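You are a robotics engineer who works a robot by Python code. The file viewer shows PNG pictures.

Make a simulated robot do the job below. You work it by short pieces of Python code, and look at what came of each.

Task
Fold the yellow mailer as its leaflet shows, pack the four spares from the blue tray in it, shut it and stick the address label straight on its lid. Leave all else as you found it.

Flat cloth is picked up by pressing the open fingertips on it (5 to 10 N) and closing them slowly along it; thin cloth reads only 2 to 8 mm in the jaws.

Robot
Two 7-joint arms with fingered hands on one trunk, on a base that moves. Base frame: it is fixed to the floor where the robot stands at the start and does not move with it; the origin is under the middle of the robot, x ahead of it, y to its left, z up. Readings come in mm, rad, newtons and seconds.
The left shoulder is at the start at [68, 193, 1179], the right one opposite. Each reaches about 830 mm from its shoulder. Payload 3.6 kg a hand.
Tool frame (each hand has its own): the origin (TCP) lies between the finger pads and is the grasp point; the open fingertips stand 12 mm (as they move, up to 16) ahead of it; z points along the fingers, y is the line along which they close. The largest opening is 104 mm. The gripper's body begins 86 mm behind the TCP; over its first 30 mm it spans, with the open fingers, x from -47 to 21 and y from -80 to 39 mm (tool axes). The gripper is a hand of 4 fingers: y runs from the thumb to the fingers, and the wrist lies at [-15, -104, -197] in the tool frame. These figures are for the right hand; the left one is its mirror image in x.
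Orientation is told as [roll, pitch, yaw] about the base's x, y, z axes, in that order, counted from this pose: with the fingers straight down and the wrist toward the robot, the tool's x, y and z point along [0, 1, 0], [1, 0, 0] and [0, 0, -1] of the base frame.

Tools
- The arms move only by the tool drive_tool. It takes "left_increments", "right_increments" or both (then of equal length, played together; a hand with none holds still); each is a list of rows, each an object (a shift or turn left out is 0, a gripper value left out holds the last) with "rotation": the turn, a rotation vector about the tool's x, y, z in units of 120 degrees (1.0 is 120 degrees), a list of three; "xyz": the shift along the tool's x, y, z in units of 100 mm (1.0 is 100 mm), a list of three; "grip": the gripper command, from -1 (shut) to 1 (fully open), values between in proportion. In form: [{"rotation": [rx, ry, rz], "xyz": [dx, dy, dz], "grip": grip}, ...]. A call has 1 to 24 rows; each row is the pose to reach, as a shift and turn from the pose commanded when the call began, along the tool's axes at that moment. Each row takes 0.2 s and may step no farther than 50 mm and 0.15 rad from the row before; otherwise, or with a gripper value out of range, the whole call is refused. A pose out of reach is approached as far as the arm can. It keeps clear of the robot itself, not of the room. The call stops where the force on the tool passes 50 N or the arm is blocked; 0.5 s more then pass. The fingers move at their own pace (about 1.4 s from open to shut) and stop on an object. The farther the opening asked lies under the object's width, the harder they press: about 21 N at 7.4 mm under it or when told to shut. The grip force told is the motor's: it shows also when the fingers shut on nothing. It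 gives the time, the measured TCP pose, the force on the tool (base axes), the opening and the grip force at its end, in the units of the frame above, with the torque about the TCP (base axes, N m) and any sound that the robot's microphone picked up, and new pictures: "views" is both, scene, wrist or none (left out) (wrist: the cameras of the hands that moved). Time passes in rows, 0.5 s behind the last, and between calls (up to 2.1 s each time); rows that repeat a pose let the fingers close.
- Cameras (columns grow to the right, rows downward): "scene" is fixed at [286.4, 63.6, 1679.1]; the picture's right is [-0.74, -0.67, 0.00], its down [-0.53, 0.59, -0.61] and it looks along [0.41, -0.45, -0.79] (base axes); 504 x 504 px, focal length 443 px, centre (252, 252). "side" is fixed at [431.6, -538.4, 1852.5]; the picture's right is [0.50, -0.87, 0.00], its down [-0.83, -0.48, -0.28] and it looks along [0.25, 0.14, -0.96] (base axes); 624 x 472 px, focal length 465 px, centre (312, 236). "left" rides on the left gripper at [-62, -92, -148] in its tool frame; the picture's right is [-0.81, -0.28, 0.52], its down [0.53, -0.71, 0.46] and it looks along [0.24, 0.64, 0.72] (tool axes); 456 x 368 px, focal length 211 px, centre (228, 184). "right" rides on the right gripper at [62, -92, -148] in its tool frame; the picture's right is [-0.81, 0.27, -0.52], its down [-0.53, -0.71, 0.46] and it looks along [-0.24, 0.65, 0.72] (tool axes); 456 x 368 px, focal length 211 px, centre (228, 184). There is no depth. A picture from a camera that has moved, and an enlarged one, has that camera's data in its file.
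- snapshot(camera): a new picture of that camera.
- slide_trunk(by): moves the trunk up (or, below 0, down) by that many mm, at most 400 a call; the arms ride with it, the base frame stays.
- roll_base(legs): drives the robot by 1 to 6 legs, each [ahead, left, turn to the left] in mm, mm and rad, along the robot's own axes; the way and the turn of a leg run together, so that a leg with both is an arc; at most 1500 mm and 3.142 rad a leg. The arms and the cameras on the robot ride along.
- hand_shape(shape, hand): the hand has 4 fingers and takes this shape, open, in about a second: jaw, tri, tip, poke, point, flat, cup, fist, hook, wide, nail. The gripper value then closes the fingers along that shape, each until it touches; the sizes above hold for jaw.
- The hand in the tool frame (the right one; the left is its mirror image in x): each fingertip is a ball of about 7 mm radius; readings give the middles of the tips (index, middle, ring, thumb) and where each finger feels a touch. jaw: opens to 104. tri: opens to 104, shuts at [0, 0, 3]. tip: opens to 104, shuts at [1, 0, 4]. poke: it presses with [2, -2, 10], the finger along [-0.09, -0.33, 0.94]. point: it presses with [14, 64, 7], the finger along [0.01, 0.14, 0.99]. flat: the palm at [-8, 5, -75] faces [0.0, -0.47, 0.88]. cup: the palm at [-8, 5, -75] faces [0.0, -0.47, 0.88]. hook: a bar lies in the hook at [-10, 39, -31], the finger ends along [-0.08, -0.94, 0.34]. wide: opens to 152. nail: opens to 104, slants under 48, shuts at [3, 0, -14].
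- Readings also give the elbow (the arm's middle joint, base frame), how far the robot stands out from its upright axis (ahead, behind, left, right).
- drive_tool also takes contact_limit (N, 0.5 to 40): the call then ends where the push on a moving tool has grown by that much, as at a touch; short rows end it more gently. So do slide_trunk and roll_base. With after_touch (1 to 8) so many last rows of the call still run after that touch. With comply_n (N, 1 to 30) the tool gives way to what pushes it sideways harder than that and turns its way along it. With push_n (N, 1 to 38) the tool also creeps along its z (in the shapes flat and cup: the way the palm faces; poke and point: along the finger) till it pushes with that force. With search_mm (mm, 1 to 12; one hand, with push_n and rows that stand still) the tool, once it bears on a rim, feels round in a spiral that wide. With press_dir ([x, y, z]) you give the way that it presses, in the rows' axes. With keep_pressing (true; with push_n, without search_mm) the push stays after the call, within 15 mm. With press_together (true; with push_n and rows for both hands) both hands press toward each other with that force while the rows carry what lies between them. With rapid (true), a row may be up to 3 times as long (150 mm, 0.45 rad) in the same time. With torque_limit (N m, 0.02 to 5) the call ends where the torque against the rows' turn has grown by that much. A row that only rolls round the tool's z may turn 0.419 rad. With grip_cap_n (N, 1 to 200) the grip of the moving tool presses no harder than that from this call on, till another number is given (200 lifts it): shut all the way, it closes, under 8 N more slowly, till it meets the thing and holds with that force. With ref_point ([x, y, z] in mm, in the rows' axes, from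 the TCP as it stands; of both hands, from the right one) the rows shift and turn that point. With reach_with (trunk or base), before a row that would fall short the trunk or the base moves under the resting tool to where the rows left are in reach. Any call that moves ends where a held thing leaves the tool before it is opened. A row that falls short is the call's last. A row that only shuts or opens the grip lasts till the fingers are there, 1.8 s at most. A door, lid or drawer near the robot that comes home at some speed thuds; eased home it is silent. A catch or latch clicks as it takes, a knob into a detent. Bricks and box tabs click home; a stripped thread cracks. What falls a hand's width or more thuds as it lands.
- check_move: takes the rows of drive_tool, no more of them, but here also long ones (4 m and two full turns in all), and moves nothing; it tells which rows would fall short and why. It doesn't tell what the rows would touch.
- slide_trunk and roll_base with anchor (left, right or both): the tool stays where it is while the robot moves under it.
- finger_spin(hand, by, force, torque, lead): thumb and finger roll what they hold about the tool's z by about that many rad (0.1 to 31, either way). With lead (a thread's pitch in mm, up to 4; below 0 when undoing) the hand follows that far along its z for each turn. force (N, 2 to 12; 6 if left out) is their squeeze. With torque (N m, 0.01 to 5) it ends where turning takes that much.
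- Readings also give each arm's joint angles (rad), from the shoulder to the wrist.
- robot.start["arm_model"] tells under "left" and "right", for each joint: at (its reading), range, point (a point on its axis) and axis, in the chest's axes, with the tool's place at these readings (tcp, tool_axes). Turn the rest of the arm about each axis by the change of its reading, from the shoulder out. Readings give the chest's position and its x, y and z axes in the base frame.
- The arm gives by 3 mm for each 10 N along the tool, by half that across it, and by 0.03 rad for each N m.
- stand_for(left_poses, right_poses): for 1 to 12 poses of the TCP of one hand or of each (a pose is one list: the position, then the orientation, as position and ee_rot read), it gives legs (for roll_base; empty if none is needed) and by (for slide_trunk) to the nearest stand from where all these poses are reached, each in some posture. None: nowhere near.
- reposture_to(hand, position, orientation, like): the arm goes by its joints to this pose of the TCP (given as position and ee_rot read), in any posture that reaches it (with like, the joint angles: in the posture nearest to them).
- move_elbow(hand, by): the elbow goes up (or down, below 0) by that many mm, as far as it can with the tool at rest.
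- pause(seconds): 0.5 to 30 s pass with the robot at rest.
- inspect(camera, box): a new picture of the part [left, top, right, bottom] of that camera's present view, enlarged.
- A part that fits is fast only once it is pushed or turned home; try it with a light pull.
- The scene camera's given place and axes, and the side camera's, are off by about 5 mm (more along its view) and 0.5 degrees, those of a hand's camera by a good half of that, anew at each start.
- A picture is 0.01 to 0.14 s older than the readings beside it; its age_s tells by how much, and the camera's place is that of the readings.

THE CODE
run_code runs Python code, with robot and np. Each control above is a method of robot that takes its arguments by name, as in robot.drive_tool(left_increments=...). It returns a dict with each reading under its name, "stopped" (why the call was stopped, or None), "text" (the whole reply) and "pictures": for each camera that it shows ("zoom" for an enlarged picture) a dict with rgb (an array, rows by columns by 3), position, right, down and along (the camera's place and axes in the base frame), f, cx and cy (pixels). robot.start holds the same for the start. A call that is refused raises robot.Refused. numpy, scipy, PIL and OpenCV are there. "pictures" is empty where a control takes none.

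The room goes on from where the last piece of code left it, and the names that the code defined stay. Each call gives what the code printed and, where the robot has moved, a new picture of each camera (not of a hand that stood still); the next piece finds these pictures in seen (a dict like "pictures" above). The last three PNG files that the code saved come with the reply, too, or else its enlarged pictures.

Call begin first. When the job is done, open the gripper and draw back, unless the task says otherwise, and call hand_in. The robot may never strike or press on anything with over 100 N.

Request:
begin()

```text
The code runs in /workdir/runs/start0.
t: 0.0
left_position: [458.0, -80.0, 1096.7]
left_ee_rot: [-0.002, 0.0, -0.001]
left_contact_force: [0.1, 0.3, -1.4]
left_wrist_torque: [0.01, 0.0, 0.02]
left_opening: 103.5
left_gripper_force: 0.0
left_shape: jaw
left_fingertips: [[-6.4, 58.1, 3.3], [10.9, 58.8, 4.4], [27.6, 60.5, 0.0], [-0.2, -59.0, 1.6]]
left_joint angles: [2.012, 0.108, -1.159, 1.876, 0.958, -2.011, 1.482]
left_elbow: [379.5, 199.5, 1180.9]
right_position: [357.9, -419.7, 1027.2]
right_ee_rot: [-0.001, -0.001, 0.0]
right_contact_force: [0.5, 0.4, -0.4]
right_wrist_torque: [-0.01, -0.01, 0.01]
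right_opening: 103.6
right_gripper_force: 0.1
right_shape: jaw
right_fingertips: [[6.5, 58.3, 2.2], [-11.5, 58.9, 4.2], [-27.7, 59.0, -0.2], [-1.1, -59.0, 2.3]]
right_joint angles: [0.613, 2.559, -0.791, 2.262, 0.07, 0.126, 2.129]
right_elbow: [55.0, -381.1, 1428.7]
trunk travel left (down, up): [-411.0, 125.0]
robot x, y, heading: [0.6, 1.4, 0.003]
stands out: [535.0, 260.0, 267.0, 512.0]
chest position: [49.5, 0.2, 1187.6]
chest axes: [[0.8887, 0.0, -0.4585], [0.0, 1.0, 0.0], [0.4585, 0.0, 0.8887]]
at 0 s; pictures: scene, right, left, side
```

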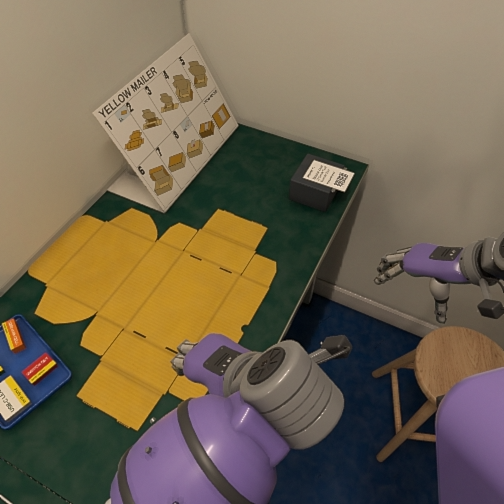

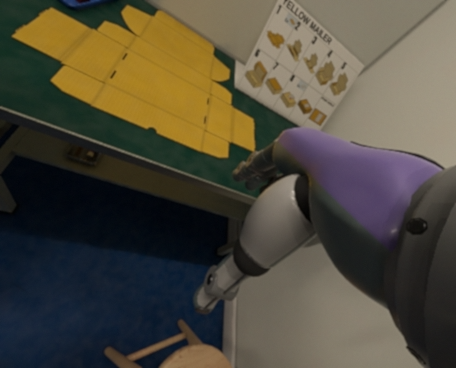

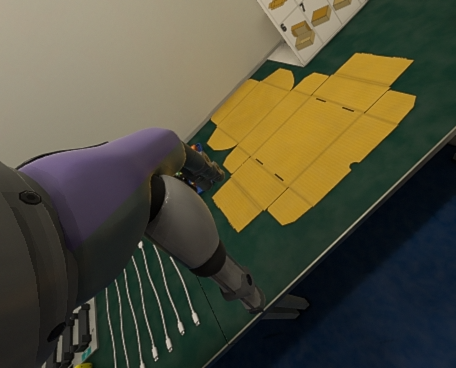

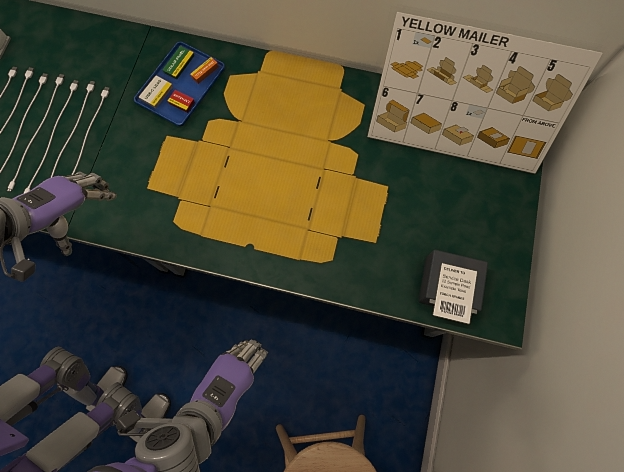

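```python
print(robot.start.keys())
print(robot.start["arm_model"])
from PIL import Image
def sv(p,name): Image.fromarray(np.asarray(p['rgb']).astype(np.uint8)).save(name)
r=robot.inspect(camera='side',box=[365,5,605,180]); print(r['text']); sv(r['pictures']['zoom'],'a.png')
r=robot.inspect(camera='scene',box=[85,25,245,215]); sv(r['pictures']['zoom'],'b.png')
r=robot.inspect(camera='side',box=[125,30,405,280]); sv(r['pictures']['zoom'],'c.png')
```

```text
dict_keys(['stopped', 'text', 't', 'left_position', 'left_ee_rot', 'left_contact_force', 'left_wrist_torque', 'left_opening', 'left_gripper_force', 'left_shape', 'left_fingertips', 'left_joint angles', 'left_elbow', 'right_position', 'right_ee_rot', 'right_contact_force', 'right_wrist_torque', 'right_opening', 'right_gripper_force', 'right_shape', 'right_fingertips', 'right_joint angles', 'right_elbow', 'trunk travel left (down, up)', 'robot x, y, heading', 'stands out', 'chest position', 'chest axes', 'pictures', 'arm_model'])
{'left': {'at': [2.01324, 0.10804, -1.1596, 1.87658, 0.95749, -2.0101, 1.48213], 'range': [[-1.15192, 2.96706], [-0.40143, 2.56563], [-2.56563, 2.56563], [0.03491, 2.51327], [-2.86234, 2.86234], [-2.00713, 2.00713], [-3.00197, 3.00197]], 'point': [[20.0, 124.6, 0.0], [20.0, 192.6, 0.0], [104.1, 202.7, 39.8], [297.9, 199.7, 144.6], [290.1, 111.6, 183.6], [221.8, -65.0, 233.9], [271.4, -65.0, 210.0]], 'axis': [[0.0, -1.0, 0.0], [-0.4281, 0.0, 0.9037], [-0.8985, -0.1078, -0.4256], [0.4314, -0.3974, -0.8099], [0.3485, 0.9015, -0.2568], [-0.4322, -0.0885, -0.8974], [-0.9009, 0.0001, 0.4339]], 'slides': [False, False, False, False, False, False, False], 'tcp': [405.1, -80.0, 106.5], 'tool_axes': [[0.0001, 1.0, 0.0], [0.8888, -0.0001, 0.4584], [0.4584, -0.0001, -0.8888]]}, 'right': {'at': [0.61244, 2.55865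, -0.79011, 2.26142, 0.07016, 0.12566, 2.12965], 'range': [[-1.15192, 2.96706], [-0.40143, 2.56563], [-2.56563, 2.56563], [0.03491, 2.51327], [-2.86234, 2.86234], [-2.00713, 2.00713], [-3.00197, 3.00197]], 'point': [[20.0, -124.6, 0.0], [20.0, -192.6, 0.0], [-24.9, -244.1, 63.9], [-106.4, -381.7, 215.6], [-17.2, -414.9, 198.4], [163.5, -435.7, 126.0], [213.1, -435.8, 102.1]], 'axis': [[0.0, -1.0, 0.0], [-0.8183, 0.0, -0.5748], [-0.4799, -0.5505, 0.6831], [0.3586, 0.5876, 0.7254], [0.9229, -0.1066, -0.37], [0.3676, 0.5299, 0.7642], [0.9013, -0.0003, -0.4333]], 'slides': [False, False, False, False, False, False, False], 'tcp': [346.8, -420.8, -1.3], 'tool_axes': [[0.0004, 1.0, 0.0001], [0.8884, -0.0004, 0.459], [0.459, -0.0001, -0.8884]]}}
2.60 times; it has an f, cx and cy of its own
at 0 s; pictures: a.png, b.png, c.png
```

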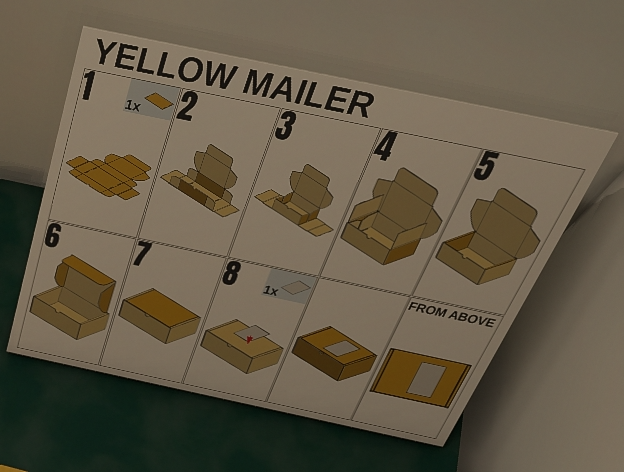

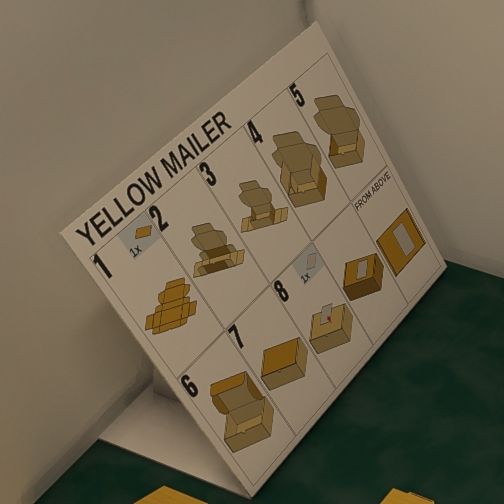

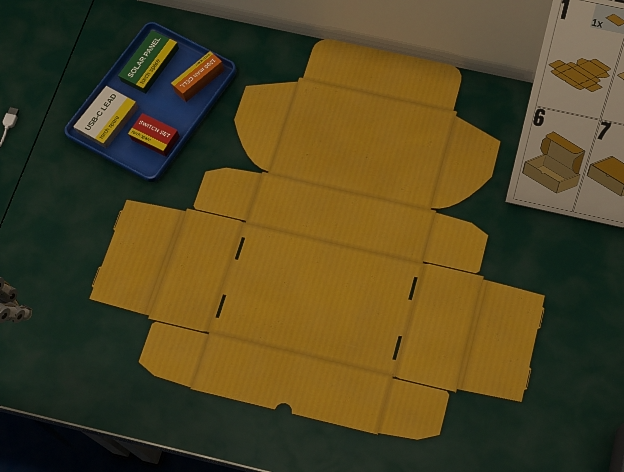

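```python
def zoom(cam,box,name=None,gain=1.0,up=1):
    r=robot.inspect(camera=cam,box=[int(b) for b in box]); p=r['pictures']['zoom']
    if name:
        im=Image.fromarray(np.clip(np.asarray(p['rgb']).astype(float)*gain,0,255).astype(np.uint8))
        if up!=1: im=im.resize((int(im.width*up),int(im.height*up)),Image.LANCZOS)
        im.save(name)
    return p
p=zoom('side',[385,35,500,110],'a.png',1.6,1.6)
p=zoom('side',[485,50,590,125],'b.png',1.6,1.6)
p=zoom('side',[370,85,480,160],'c.png',1.6,1.6)
print({k:v for k,v in p.items() if k!='rgb'})
```

```text
{'position': array([ 431.6, -538.4, 1852.5]), 'right': array([ 0.4976, -0.8674,  0.    ]), 'down': array([-0.832 , -0.4773, -0.2827]), 'along': array([ 0.2452,  0.1407, -0.9592]), 'f': 2635.6, 'cx': -329.0, 'cy': 879.9, 'age_s': 0.115}
at 0 s; pictures: a.png, b.png, c.png
```

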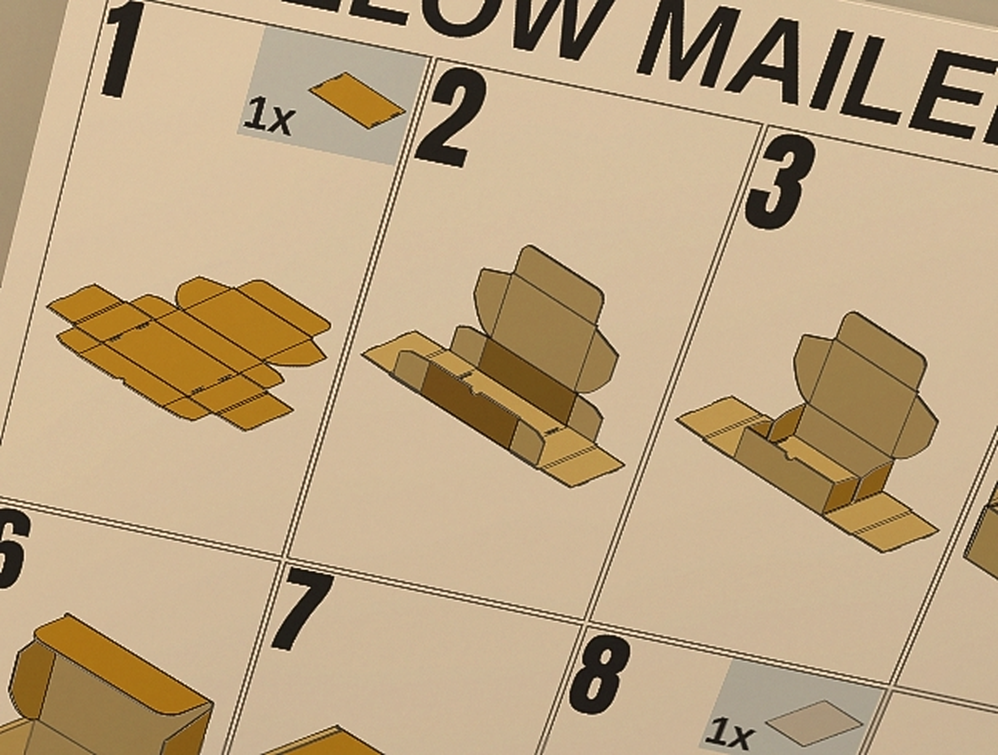

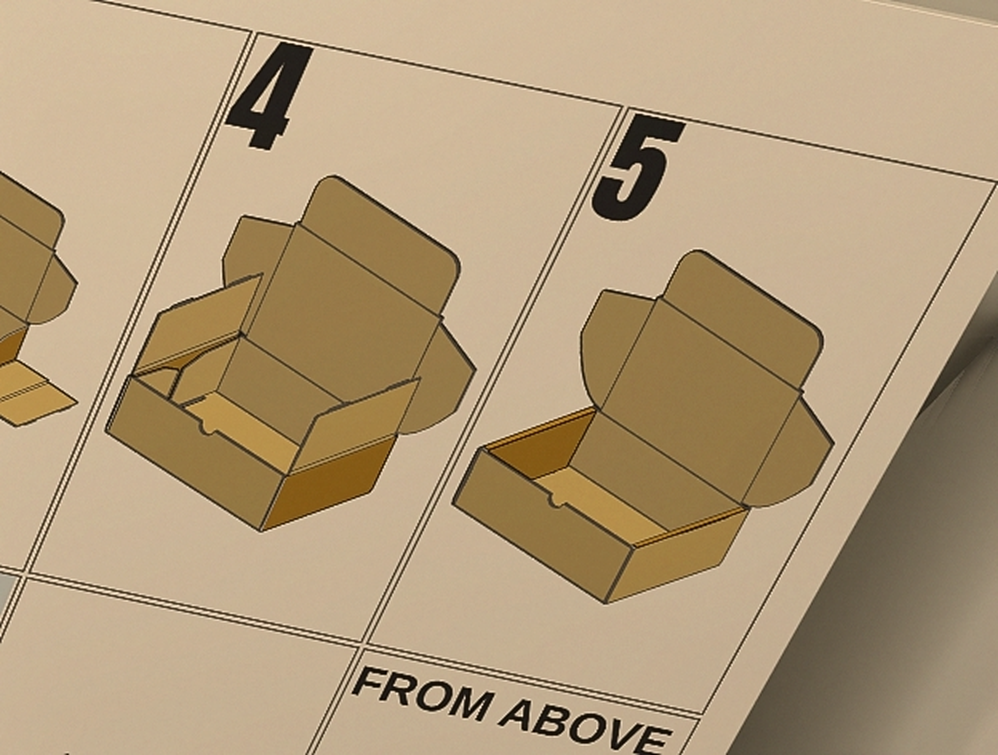

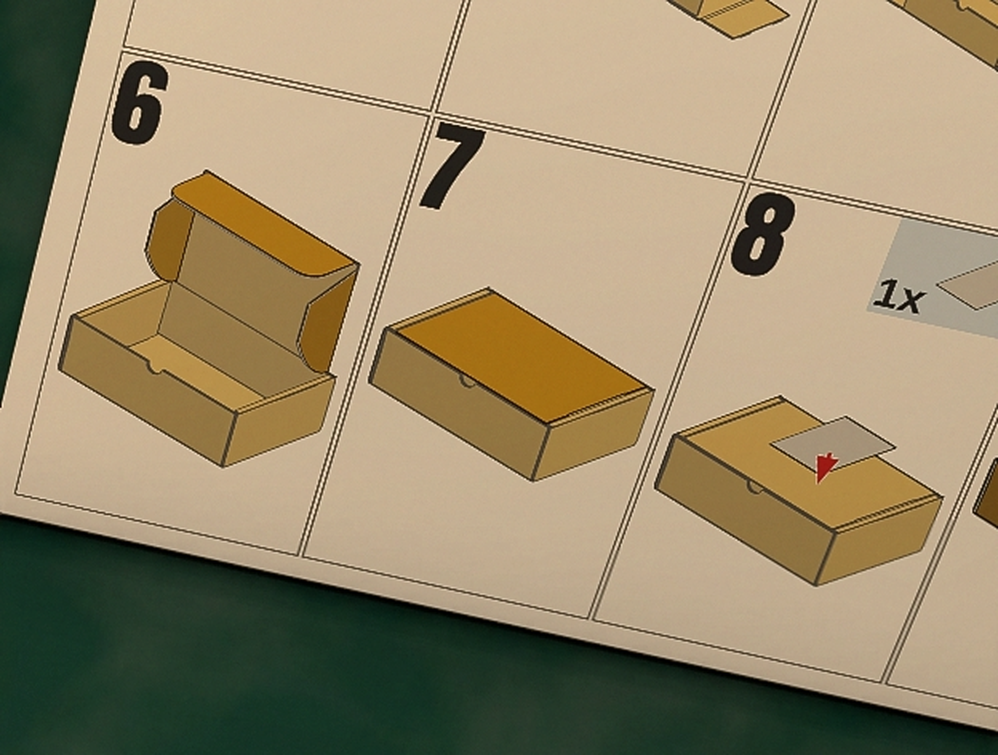

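```python
p=zoom('side',[435,95,560,180],'a.png',1.6,1.6)
p=zoom('side',[395,240,515,335],'b.png',1.6,1.6)
p=zoom('scene',[280,140,370,220],'c.png',1.6,1.6)
```

```text
at 0 s; pictures: a.png, b.png, c.png
```

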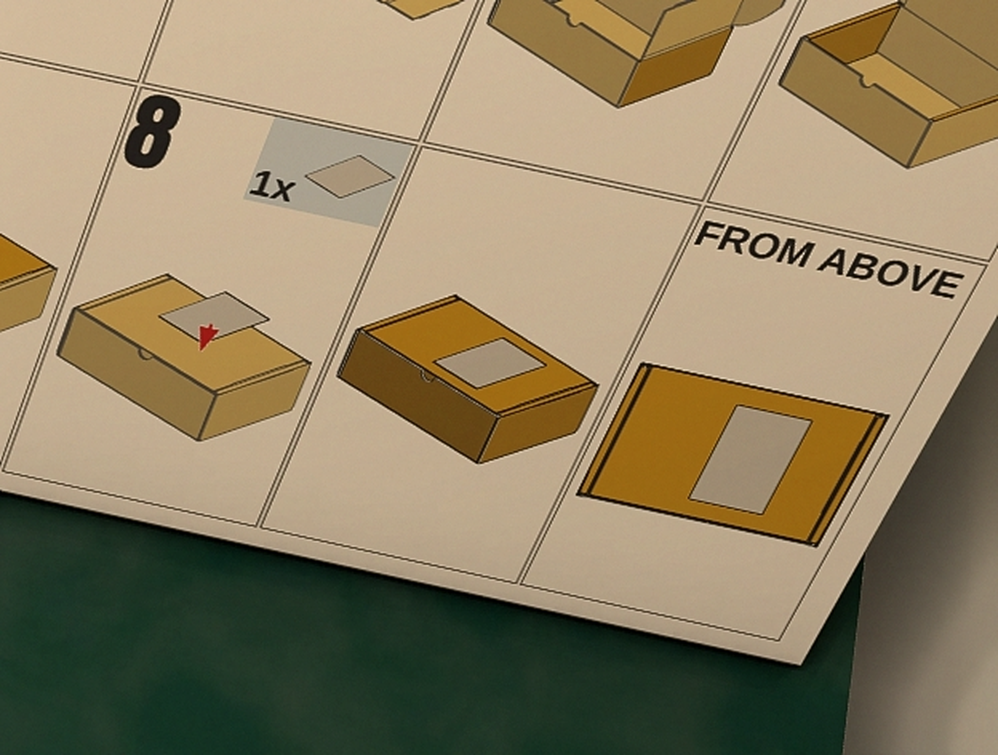

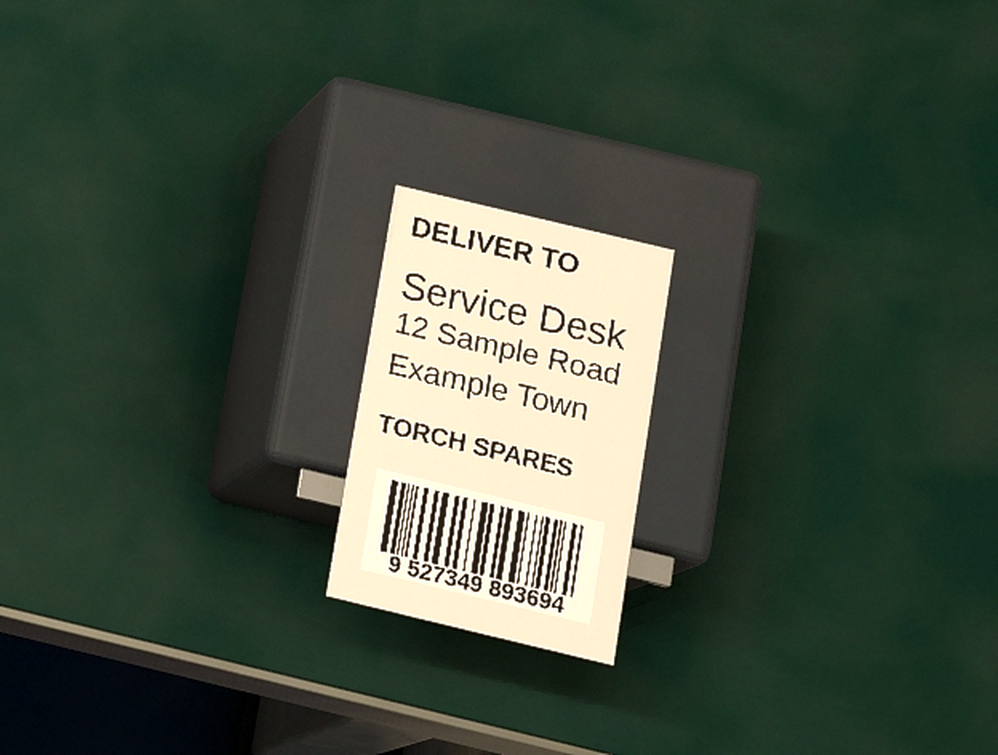

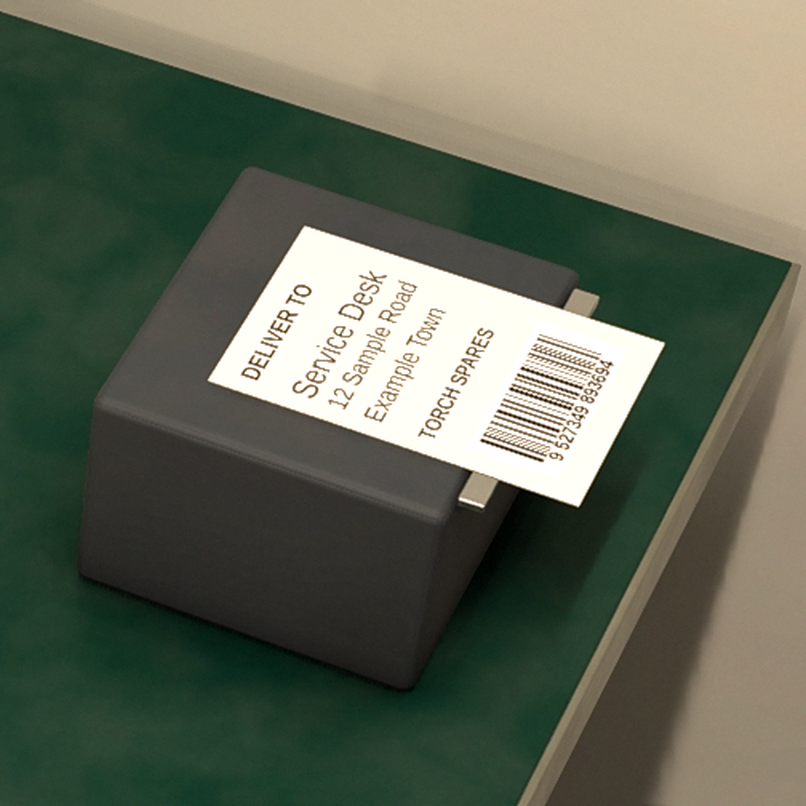

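```python
p=zoom('side',[125,35,235,130],'a.png',1.6,1.6)
p=zoom('scene',[0,300,130,440],'b.png',1.6,1.6)
p=zoom('scene',[10,190,290,440],'c.png',1.3,2)
```

```text
at 0 s; pictures: a.png, b.png, c.png
```

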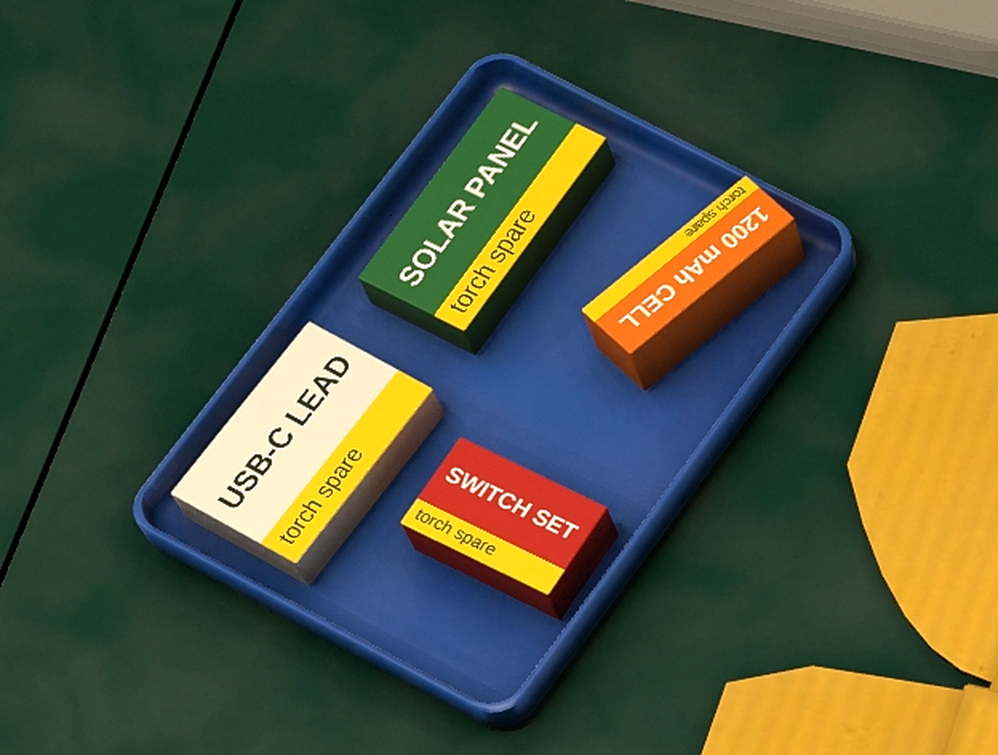

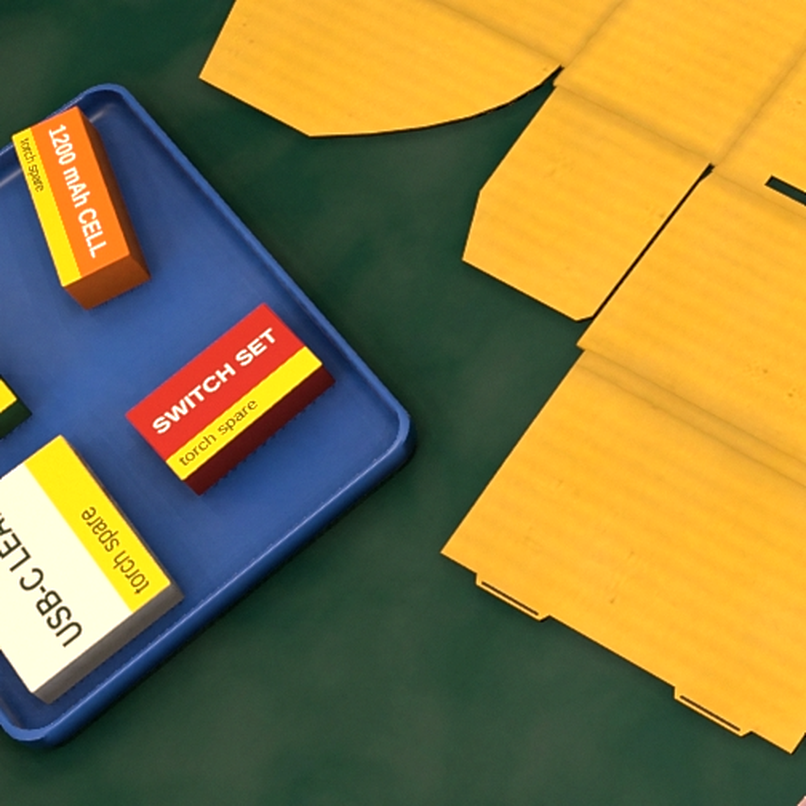

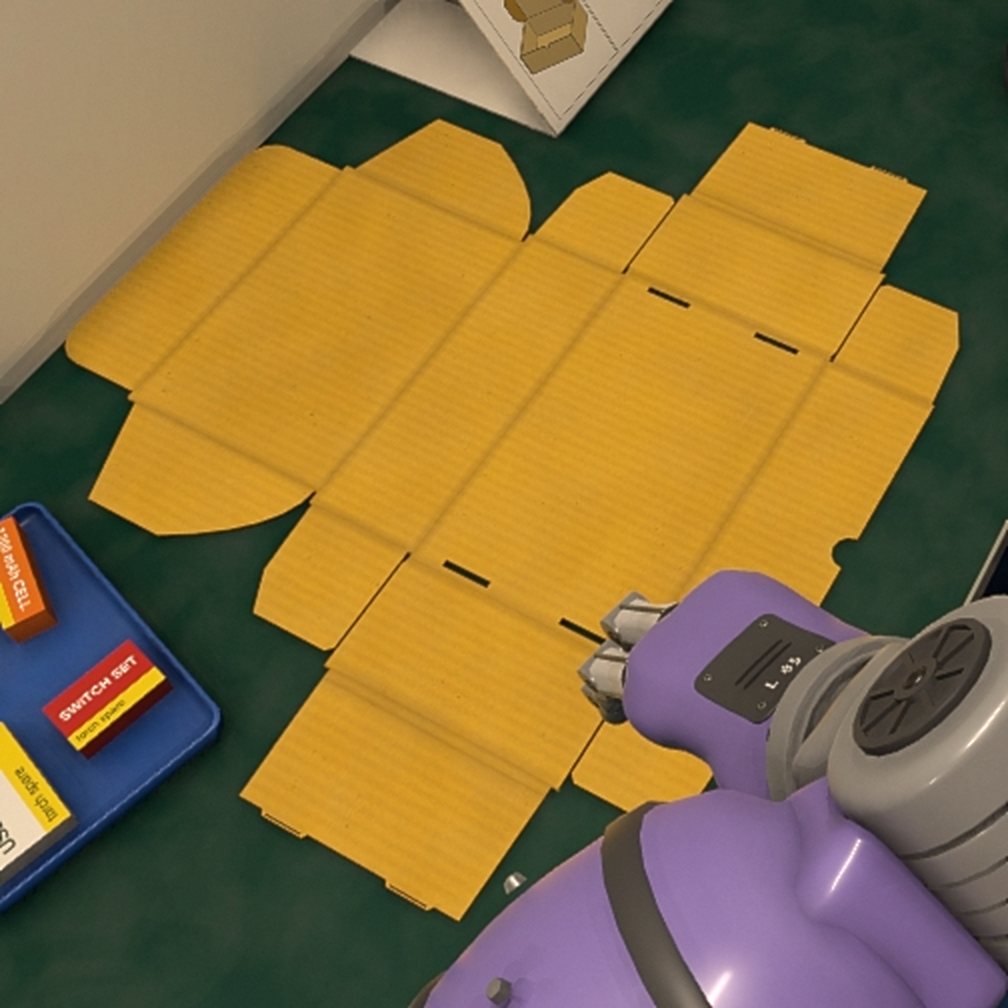

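```python
np.set_printoptions(precision=2,suppress=True,linewidth=160)
def ray(p,u,v):
    d=np.array(p['along'])+np.array(p['right'])*(u-p['cx'])/p['f']+np.array(p['down'])*(v-p['cy'])/p['f']
    return np.array(p['position'],float),d/np.linalg.norm(d)
def onz(p,u,v,z):
    o,d=ray(p,u,v); return o+d*(z-o[2])/d[2]
def proj(p,X):
    X=np.asarray(X,float)-p['position']; a=X@p['along']
    return np.stack([p['cx']+p['f']*(X@p['right'])/a,p['cy']+p['f']*(X@p['down'])/a],-1)
def tri(*obs):
    A=np.zeros((3,3));b=np.zeros(3);rs=[]
    for p,u,v in obs:
        o,d=ray(p,u,v);M=np.eye(3)-np.outer(d,d);A+=M;b+=M@o;rs.append((o,M))
    X=np.linalg.solve(A,b)
    return X,[round(float(np.linalg.norm(M@(X-o))),1) for o,M in rs]
pS=zoom('scene',[10,190,290,440]); pD=zoom('side',[125,30,405,280])
print(pS['rgb'].shape,pD['rgb'].shape)
pairs={'Rinner far':((750,122),(545,295)),'Rinner near':((927,189),(522,402)),'Linner far':((241,796),(127,200)),'Linner near':((459,920),(90,299)),
'Lwing':((89,497),(246,86)),'Rwing':((440,119),(500,143)),'slotRB':((669,297),(413,288)),'slotRF':((776,343),(397,348)),'slotLB':((466,574),(240,248))}
for k,(a,b) in pairs.items():
    print(k,*tri((pS,a[0]/2,a[1]/2),(pD,*b)))
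```

```text
(504, 504, 3) (472, 624, 3)
Rinner far [ 901.43 -482.42  809.12] [2.4, 2.4]
Rinner near [ 761.46 -522.78  807.13] [2.6, 2.6]
Linner far [750.28  64.38 804.39] [4.9, 4.9]
Linner near [610.28  25.31 801.42] [4.7, 4.7]
Lwing [974.67  19.26 811.48] [5.5, 5.5]
Rwing [1068.74 -327.86  812.42] [4.6, 4.6]
slotRB [ 826.95 -330.32  807.82] [3.2, 3.2]
slotRF [ 746.73 -352.84  806.03] [3.3, 3.3]
slotLB [ 765.41 -105.02  805.08] [4.1, 4.1]
at 0 s; pictures: 014_zoom.png, 015_zoom.png
```

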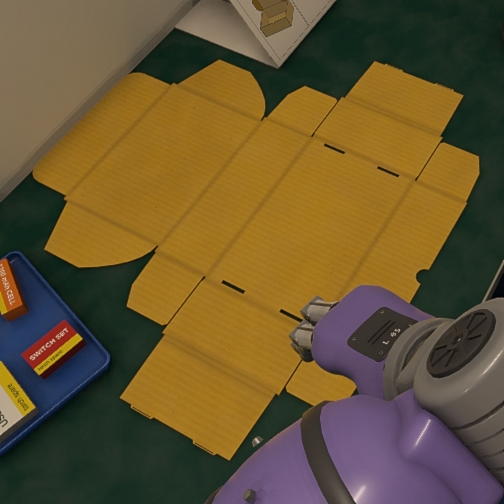

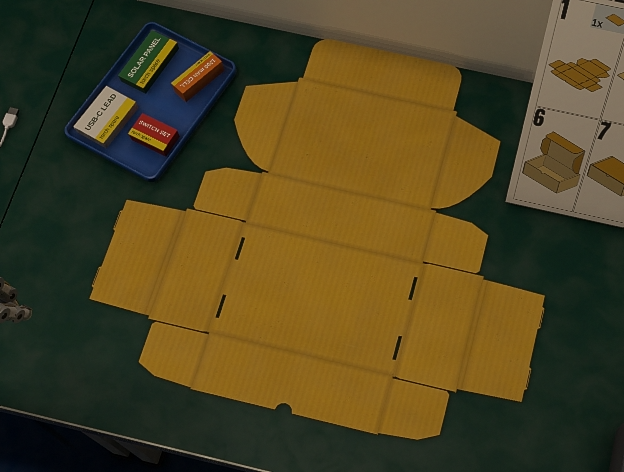

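```python
import cv2
def ortho(p,z,c,ang,w,h,s=1.0,name=None,gain=1.5,grid=50):
    # picture up = direction ang (base), centre c, w x h mm
    ex=np.array([np.cos(ang),np.sin(ang),0]); ey=np.array([-np.sin(ang),np.cos(ang),0])
    W,H=int(w*s),int(h*s)
    uu,vv=np.meshgrid(np.arange(W),np.arange(H))
    X=np.array([c[0],c[1],z])+((H/2-vv)/s)[...,None]*ex+((W/2-uu)/s)[...,None]*ey
    q=proj(p,X.reshape(-1,3)).reshape(H,W,2).astype(np.float32)
    im=cv2.remap(np.asarray(p['rgb']).astype(np.uint8),q[...,0]-0.5,q[...,1]-0.5,cv2.INTER_CUBIC)
    im=np.clip(im*gain,0,255).astype(np.uint8).copy()
    if grid:
        ov=im.copy()
        for a in np.arange(-(w//2//grid)*grid,w/2,grid):
            u=int(round(W/2-a*s)); cv2.line(ov,(u,0),(u,H),(0,255,255),1); cv2.putText(im,str(int(a)),(u+2,12),0,0.4,(255,255,255),1)
        for a in np.arange(-(h//2//grid)*grid,h/2,grid):
            v=int(round(H/2-a*s)); cv2.line(ov,(0,v),(W,v),(0,255,255),1); cv2.putText(im,str(int(a)),(2,v-2),0,0.4,(255,255,255),1)
        im=cv2.addWeighted(im,0.75,ov,0.25,0)
    if name: Image.fromarray(im).save(name)
    return im
full=robot.snapshot(camera='side')['pictures']['side']
ortho(full,806,(500,-200),0,1800,1400,0.6,'a.png',grid=100)
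ortho(pD,806,(760,-228),np.radians(-15.3),660,660,1.6,'b.png',grid=50);
```

```text
at 0 s; pictures: a.png, b.png
```

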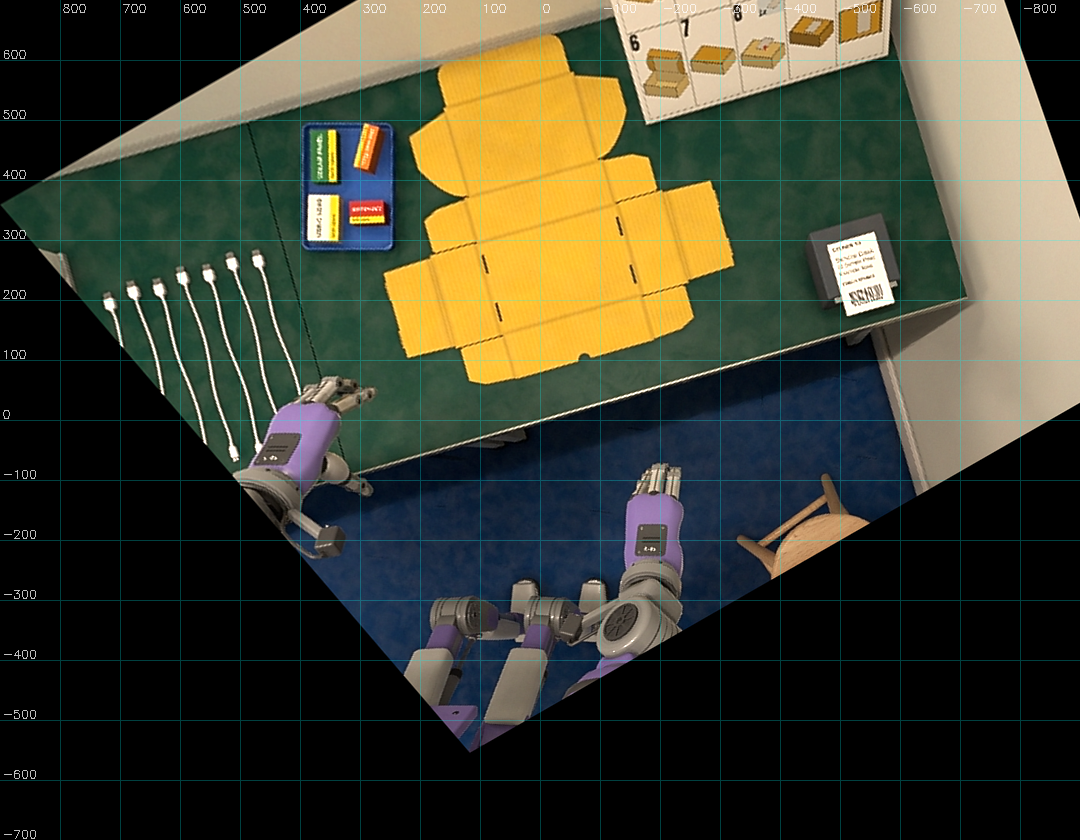

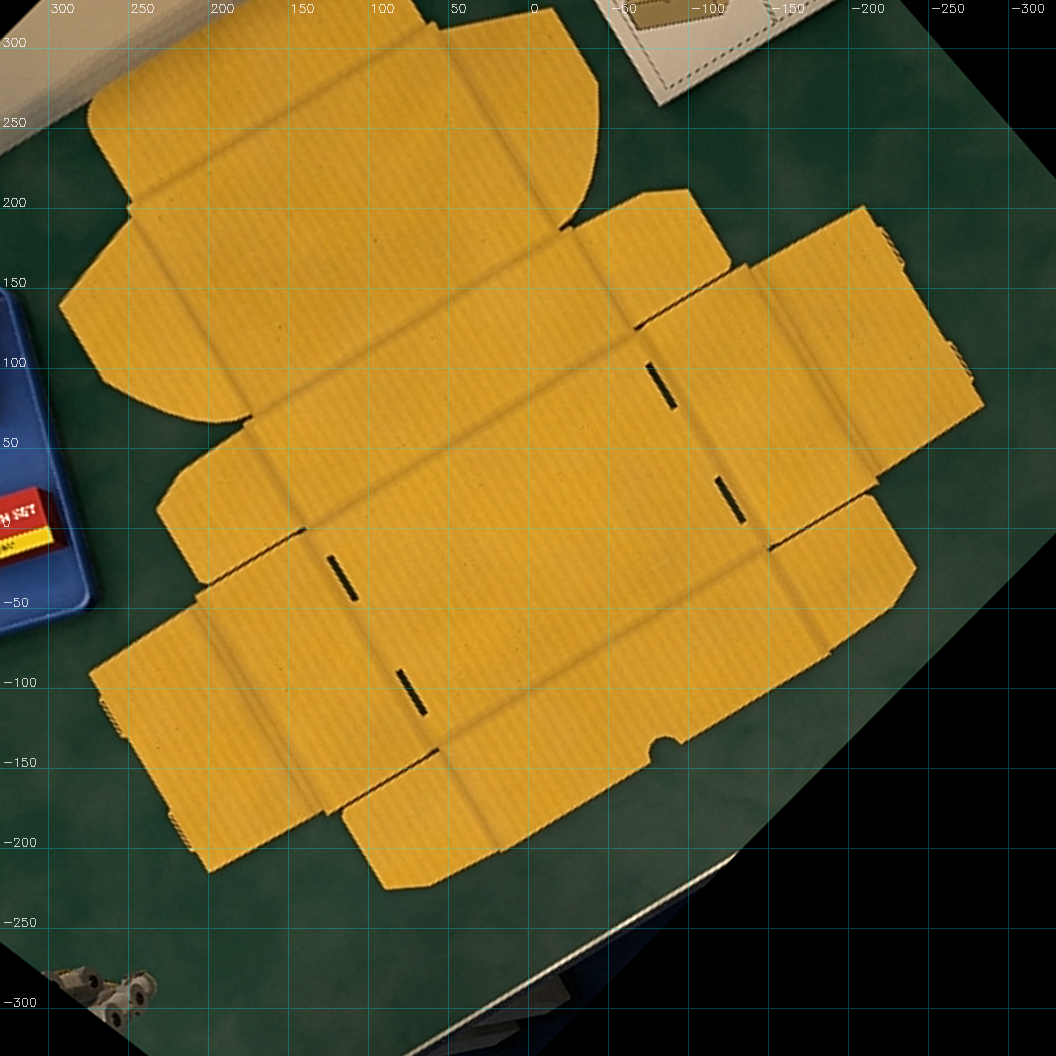

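```python
ortho(pD,806,(756,-228),np.radians(15.7),660,860,1.4,'b.png',grid=50);
ortho(full,806,(756,-228),np.radians(15.7),1800,1600,0.6,'a.png',grid=100)
sc=robot.snapshot(camera='scene')['pictures']['scene']
ortho(sc,0,(200,-400),np.radians(15.7),1800,1600,0.6,'c.png',grid=100);
```

```text
at 0 s; pictures: b.png, a.png, c.png
```

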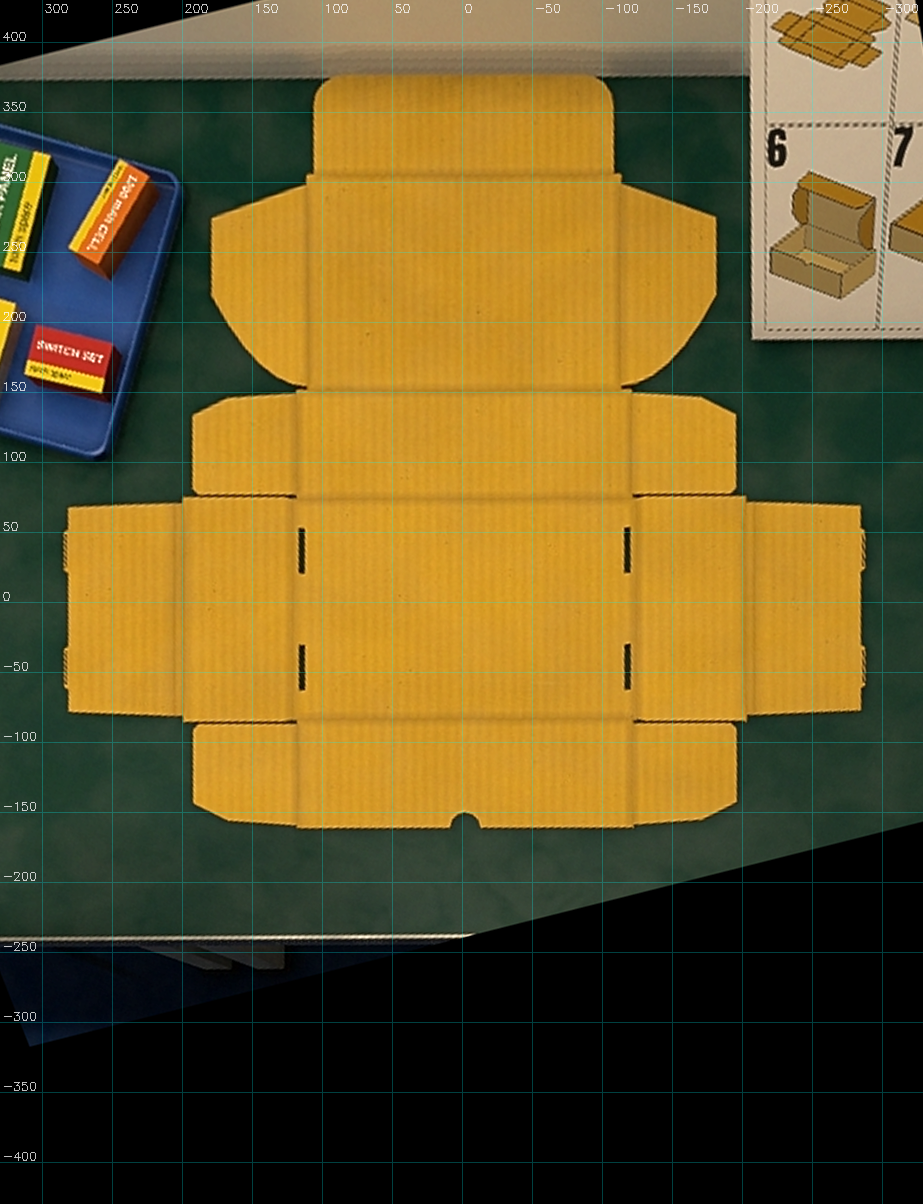

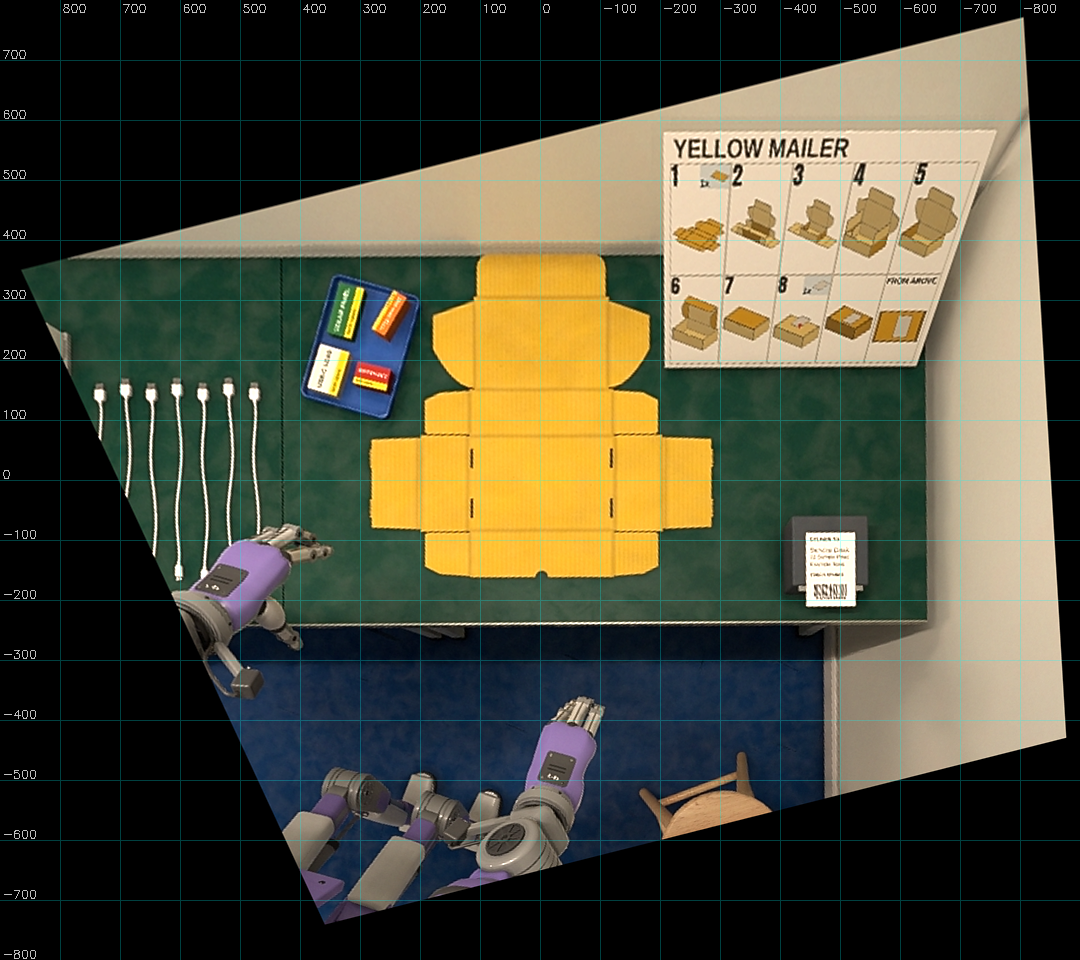

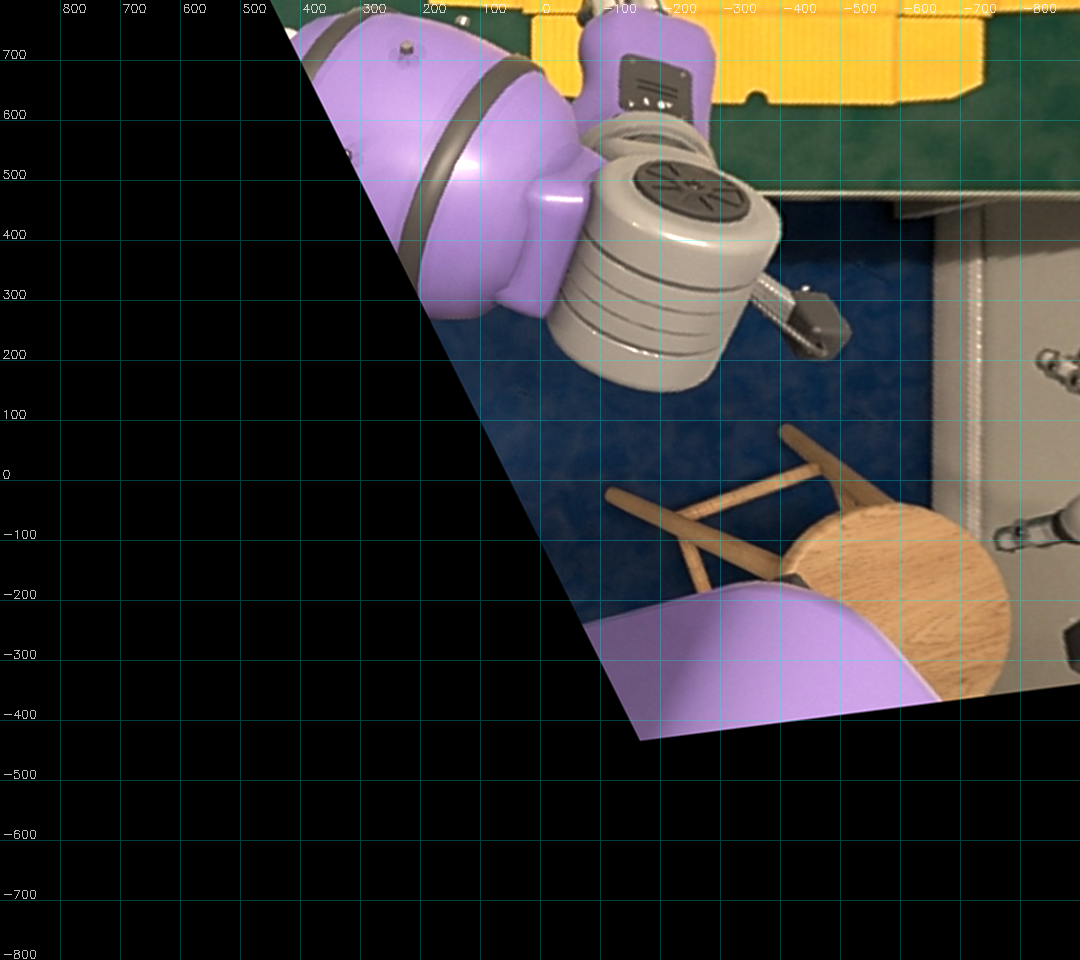

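```python
from scipy.spatial.transform import Rotation as Rot
TA=np.radians(15.7); TO=np.array([756.,-228,0]); TR=Rot.from_euler('z',TA).as_matrix()
def t2b(p): return np.asarray(p,float)@TR.T+TO
def b2t(p): return (np.asarray(p,float)-TO)@TR
p1=zoom('side',[0,280,260,472],'a.png',1.8,1.6)
p2=zoom('side',[240,330,440,472],'b.png',1.8,1.6)
p3=zoom('scene',[340,300,504,480],'c.png',1.5,1.6)
print(b2t([0,0,0]),b2t(sc['position']),b2t(full['position']))
```

```text
[-666.1   424.07    0.  ] [-373.17  407.79 1679.1 ] [-396.29 -211.04 1852.5 ]
at 0 s; pictures: a.png, b.png, c.png
```

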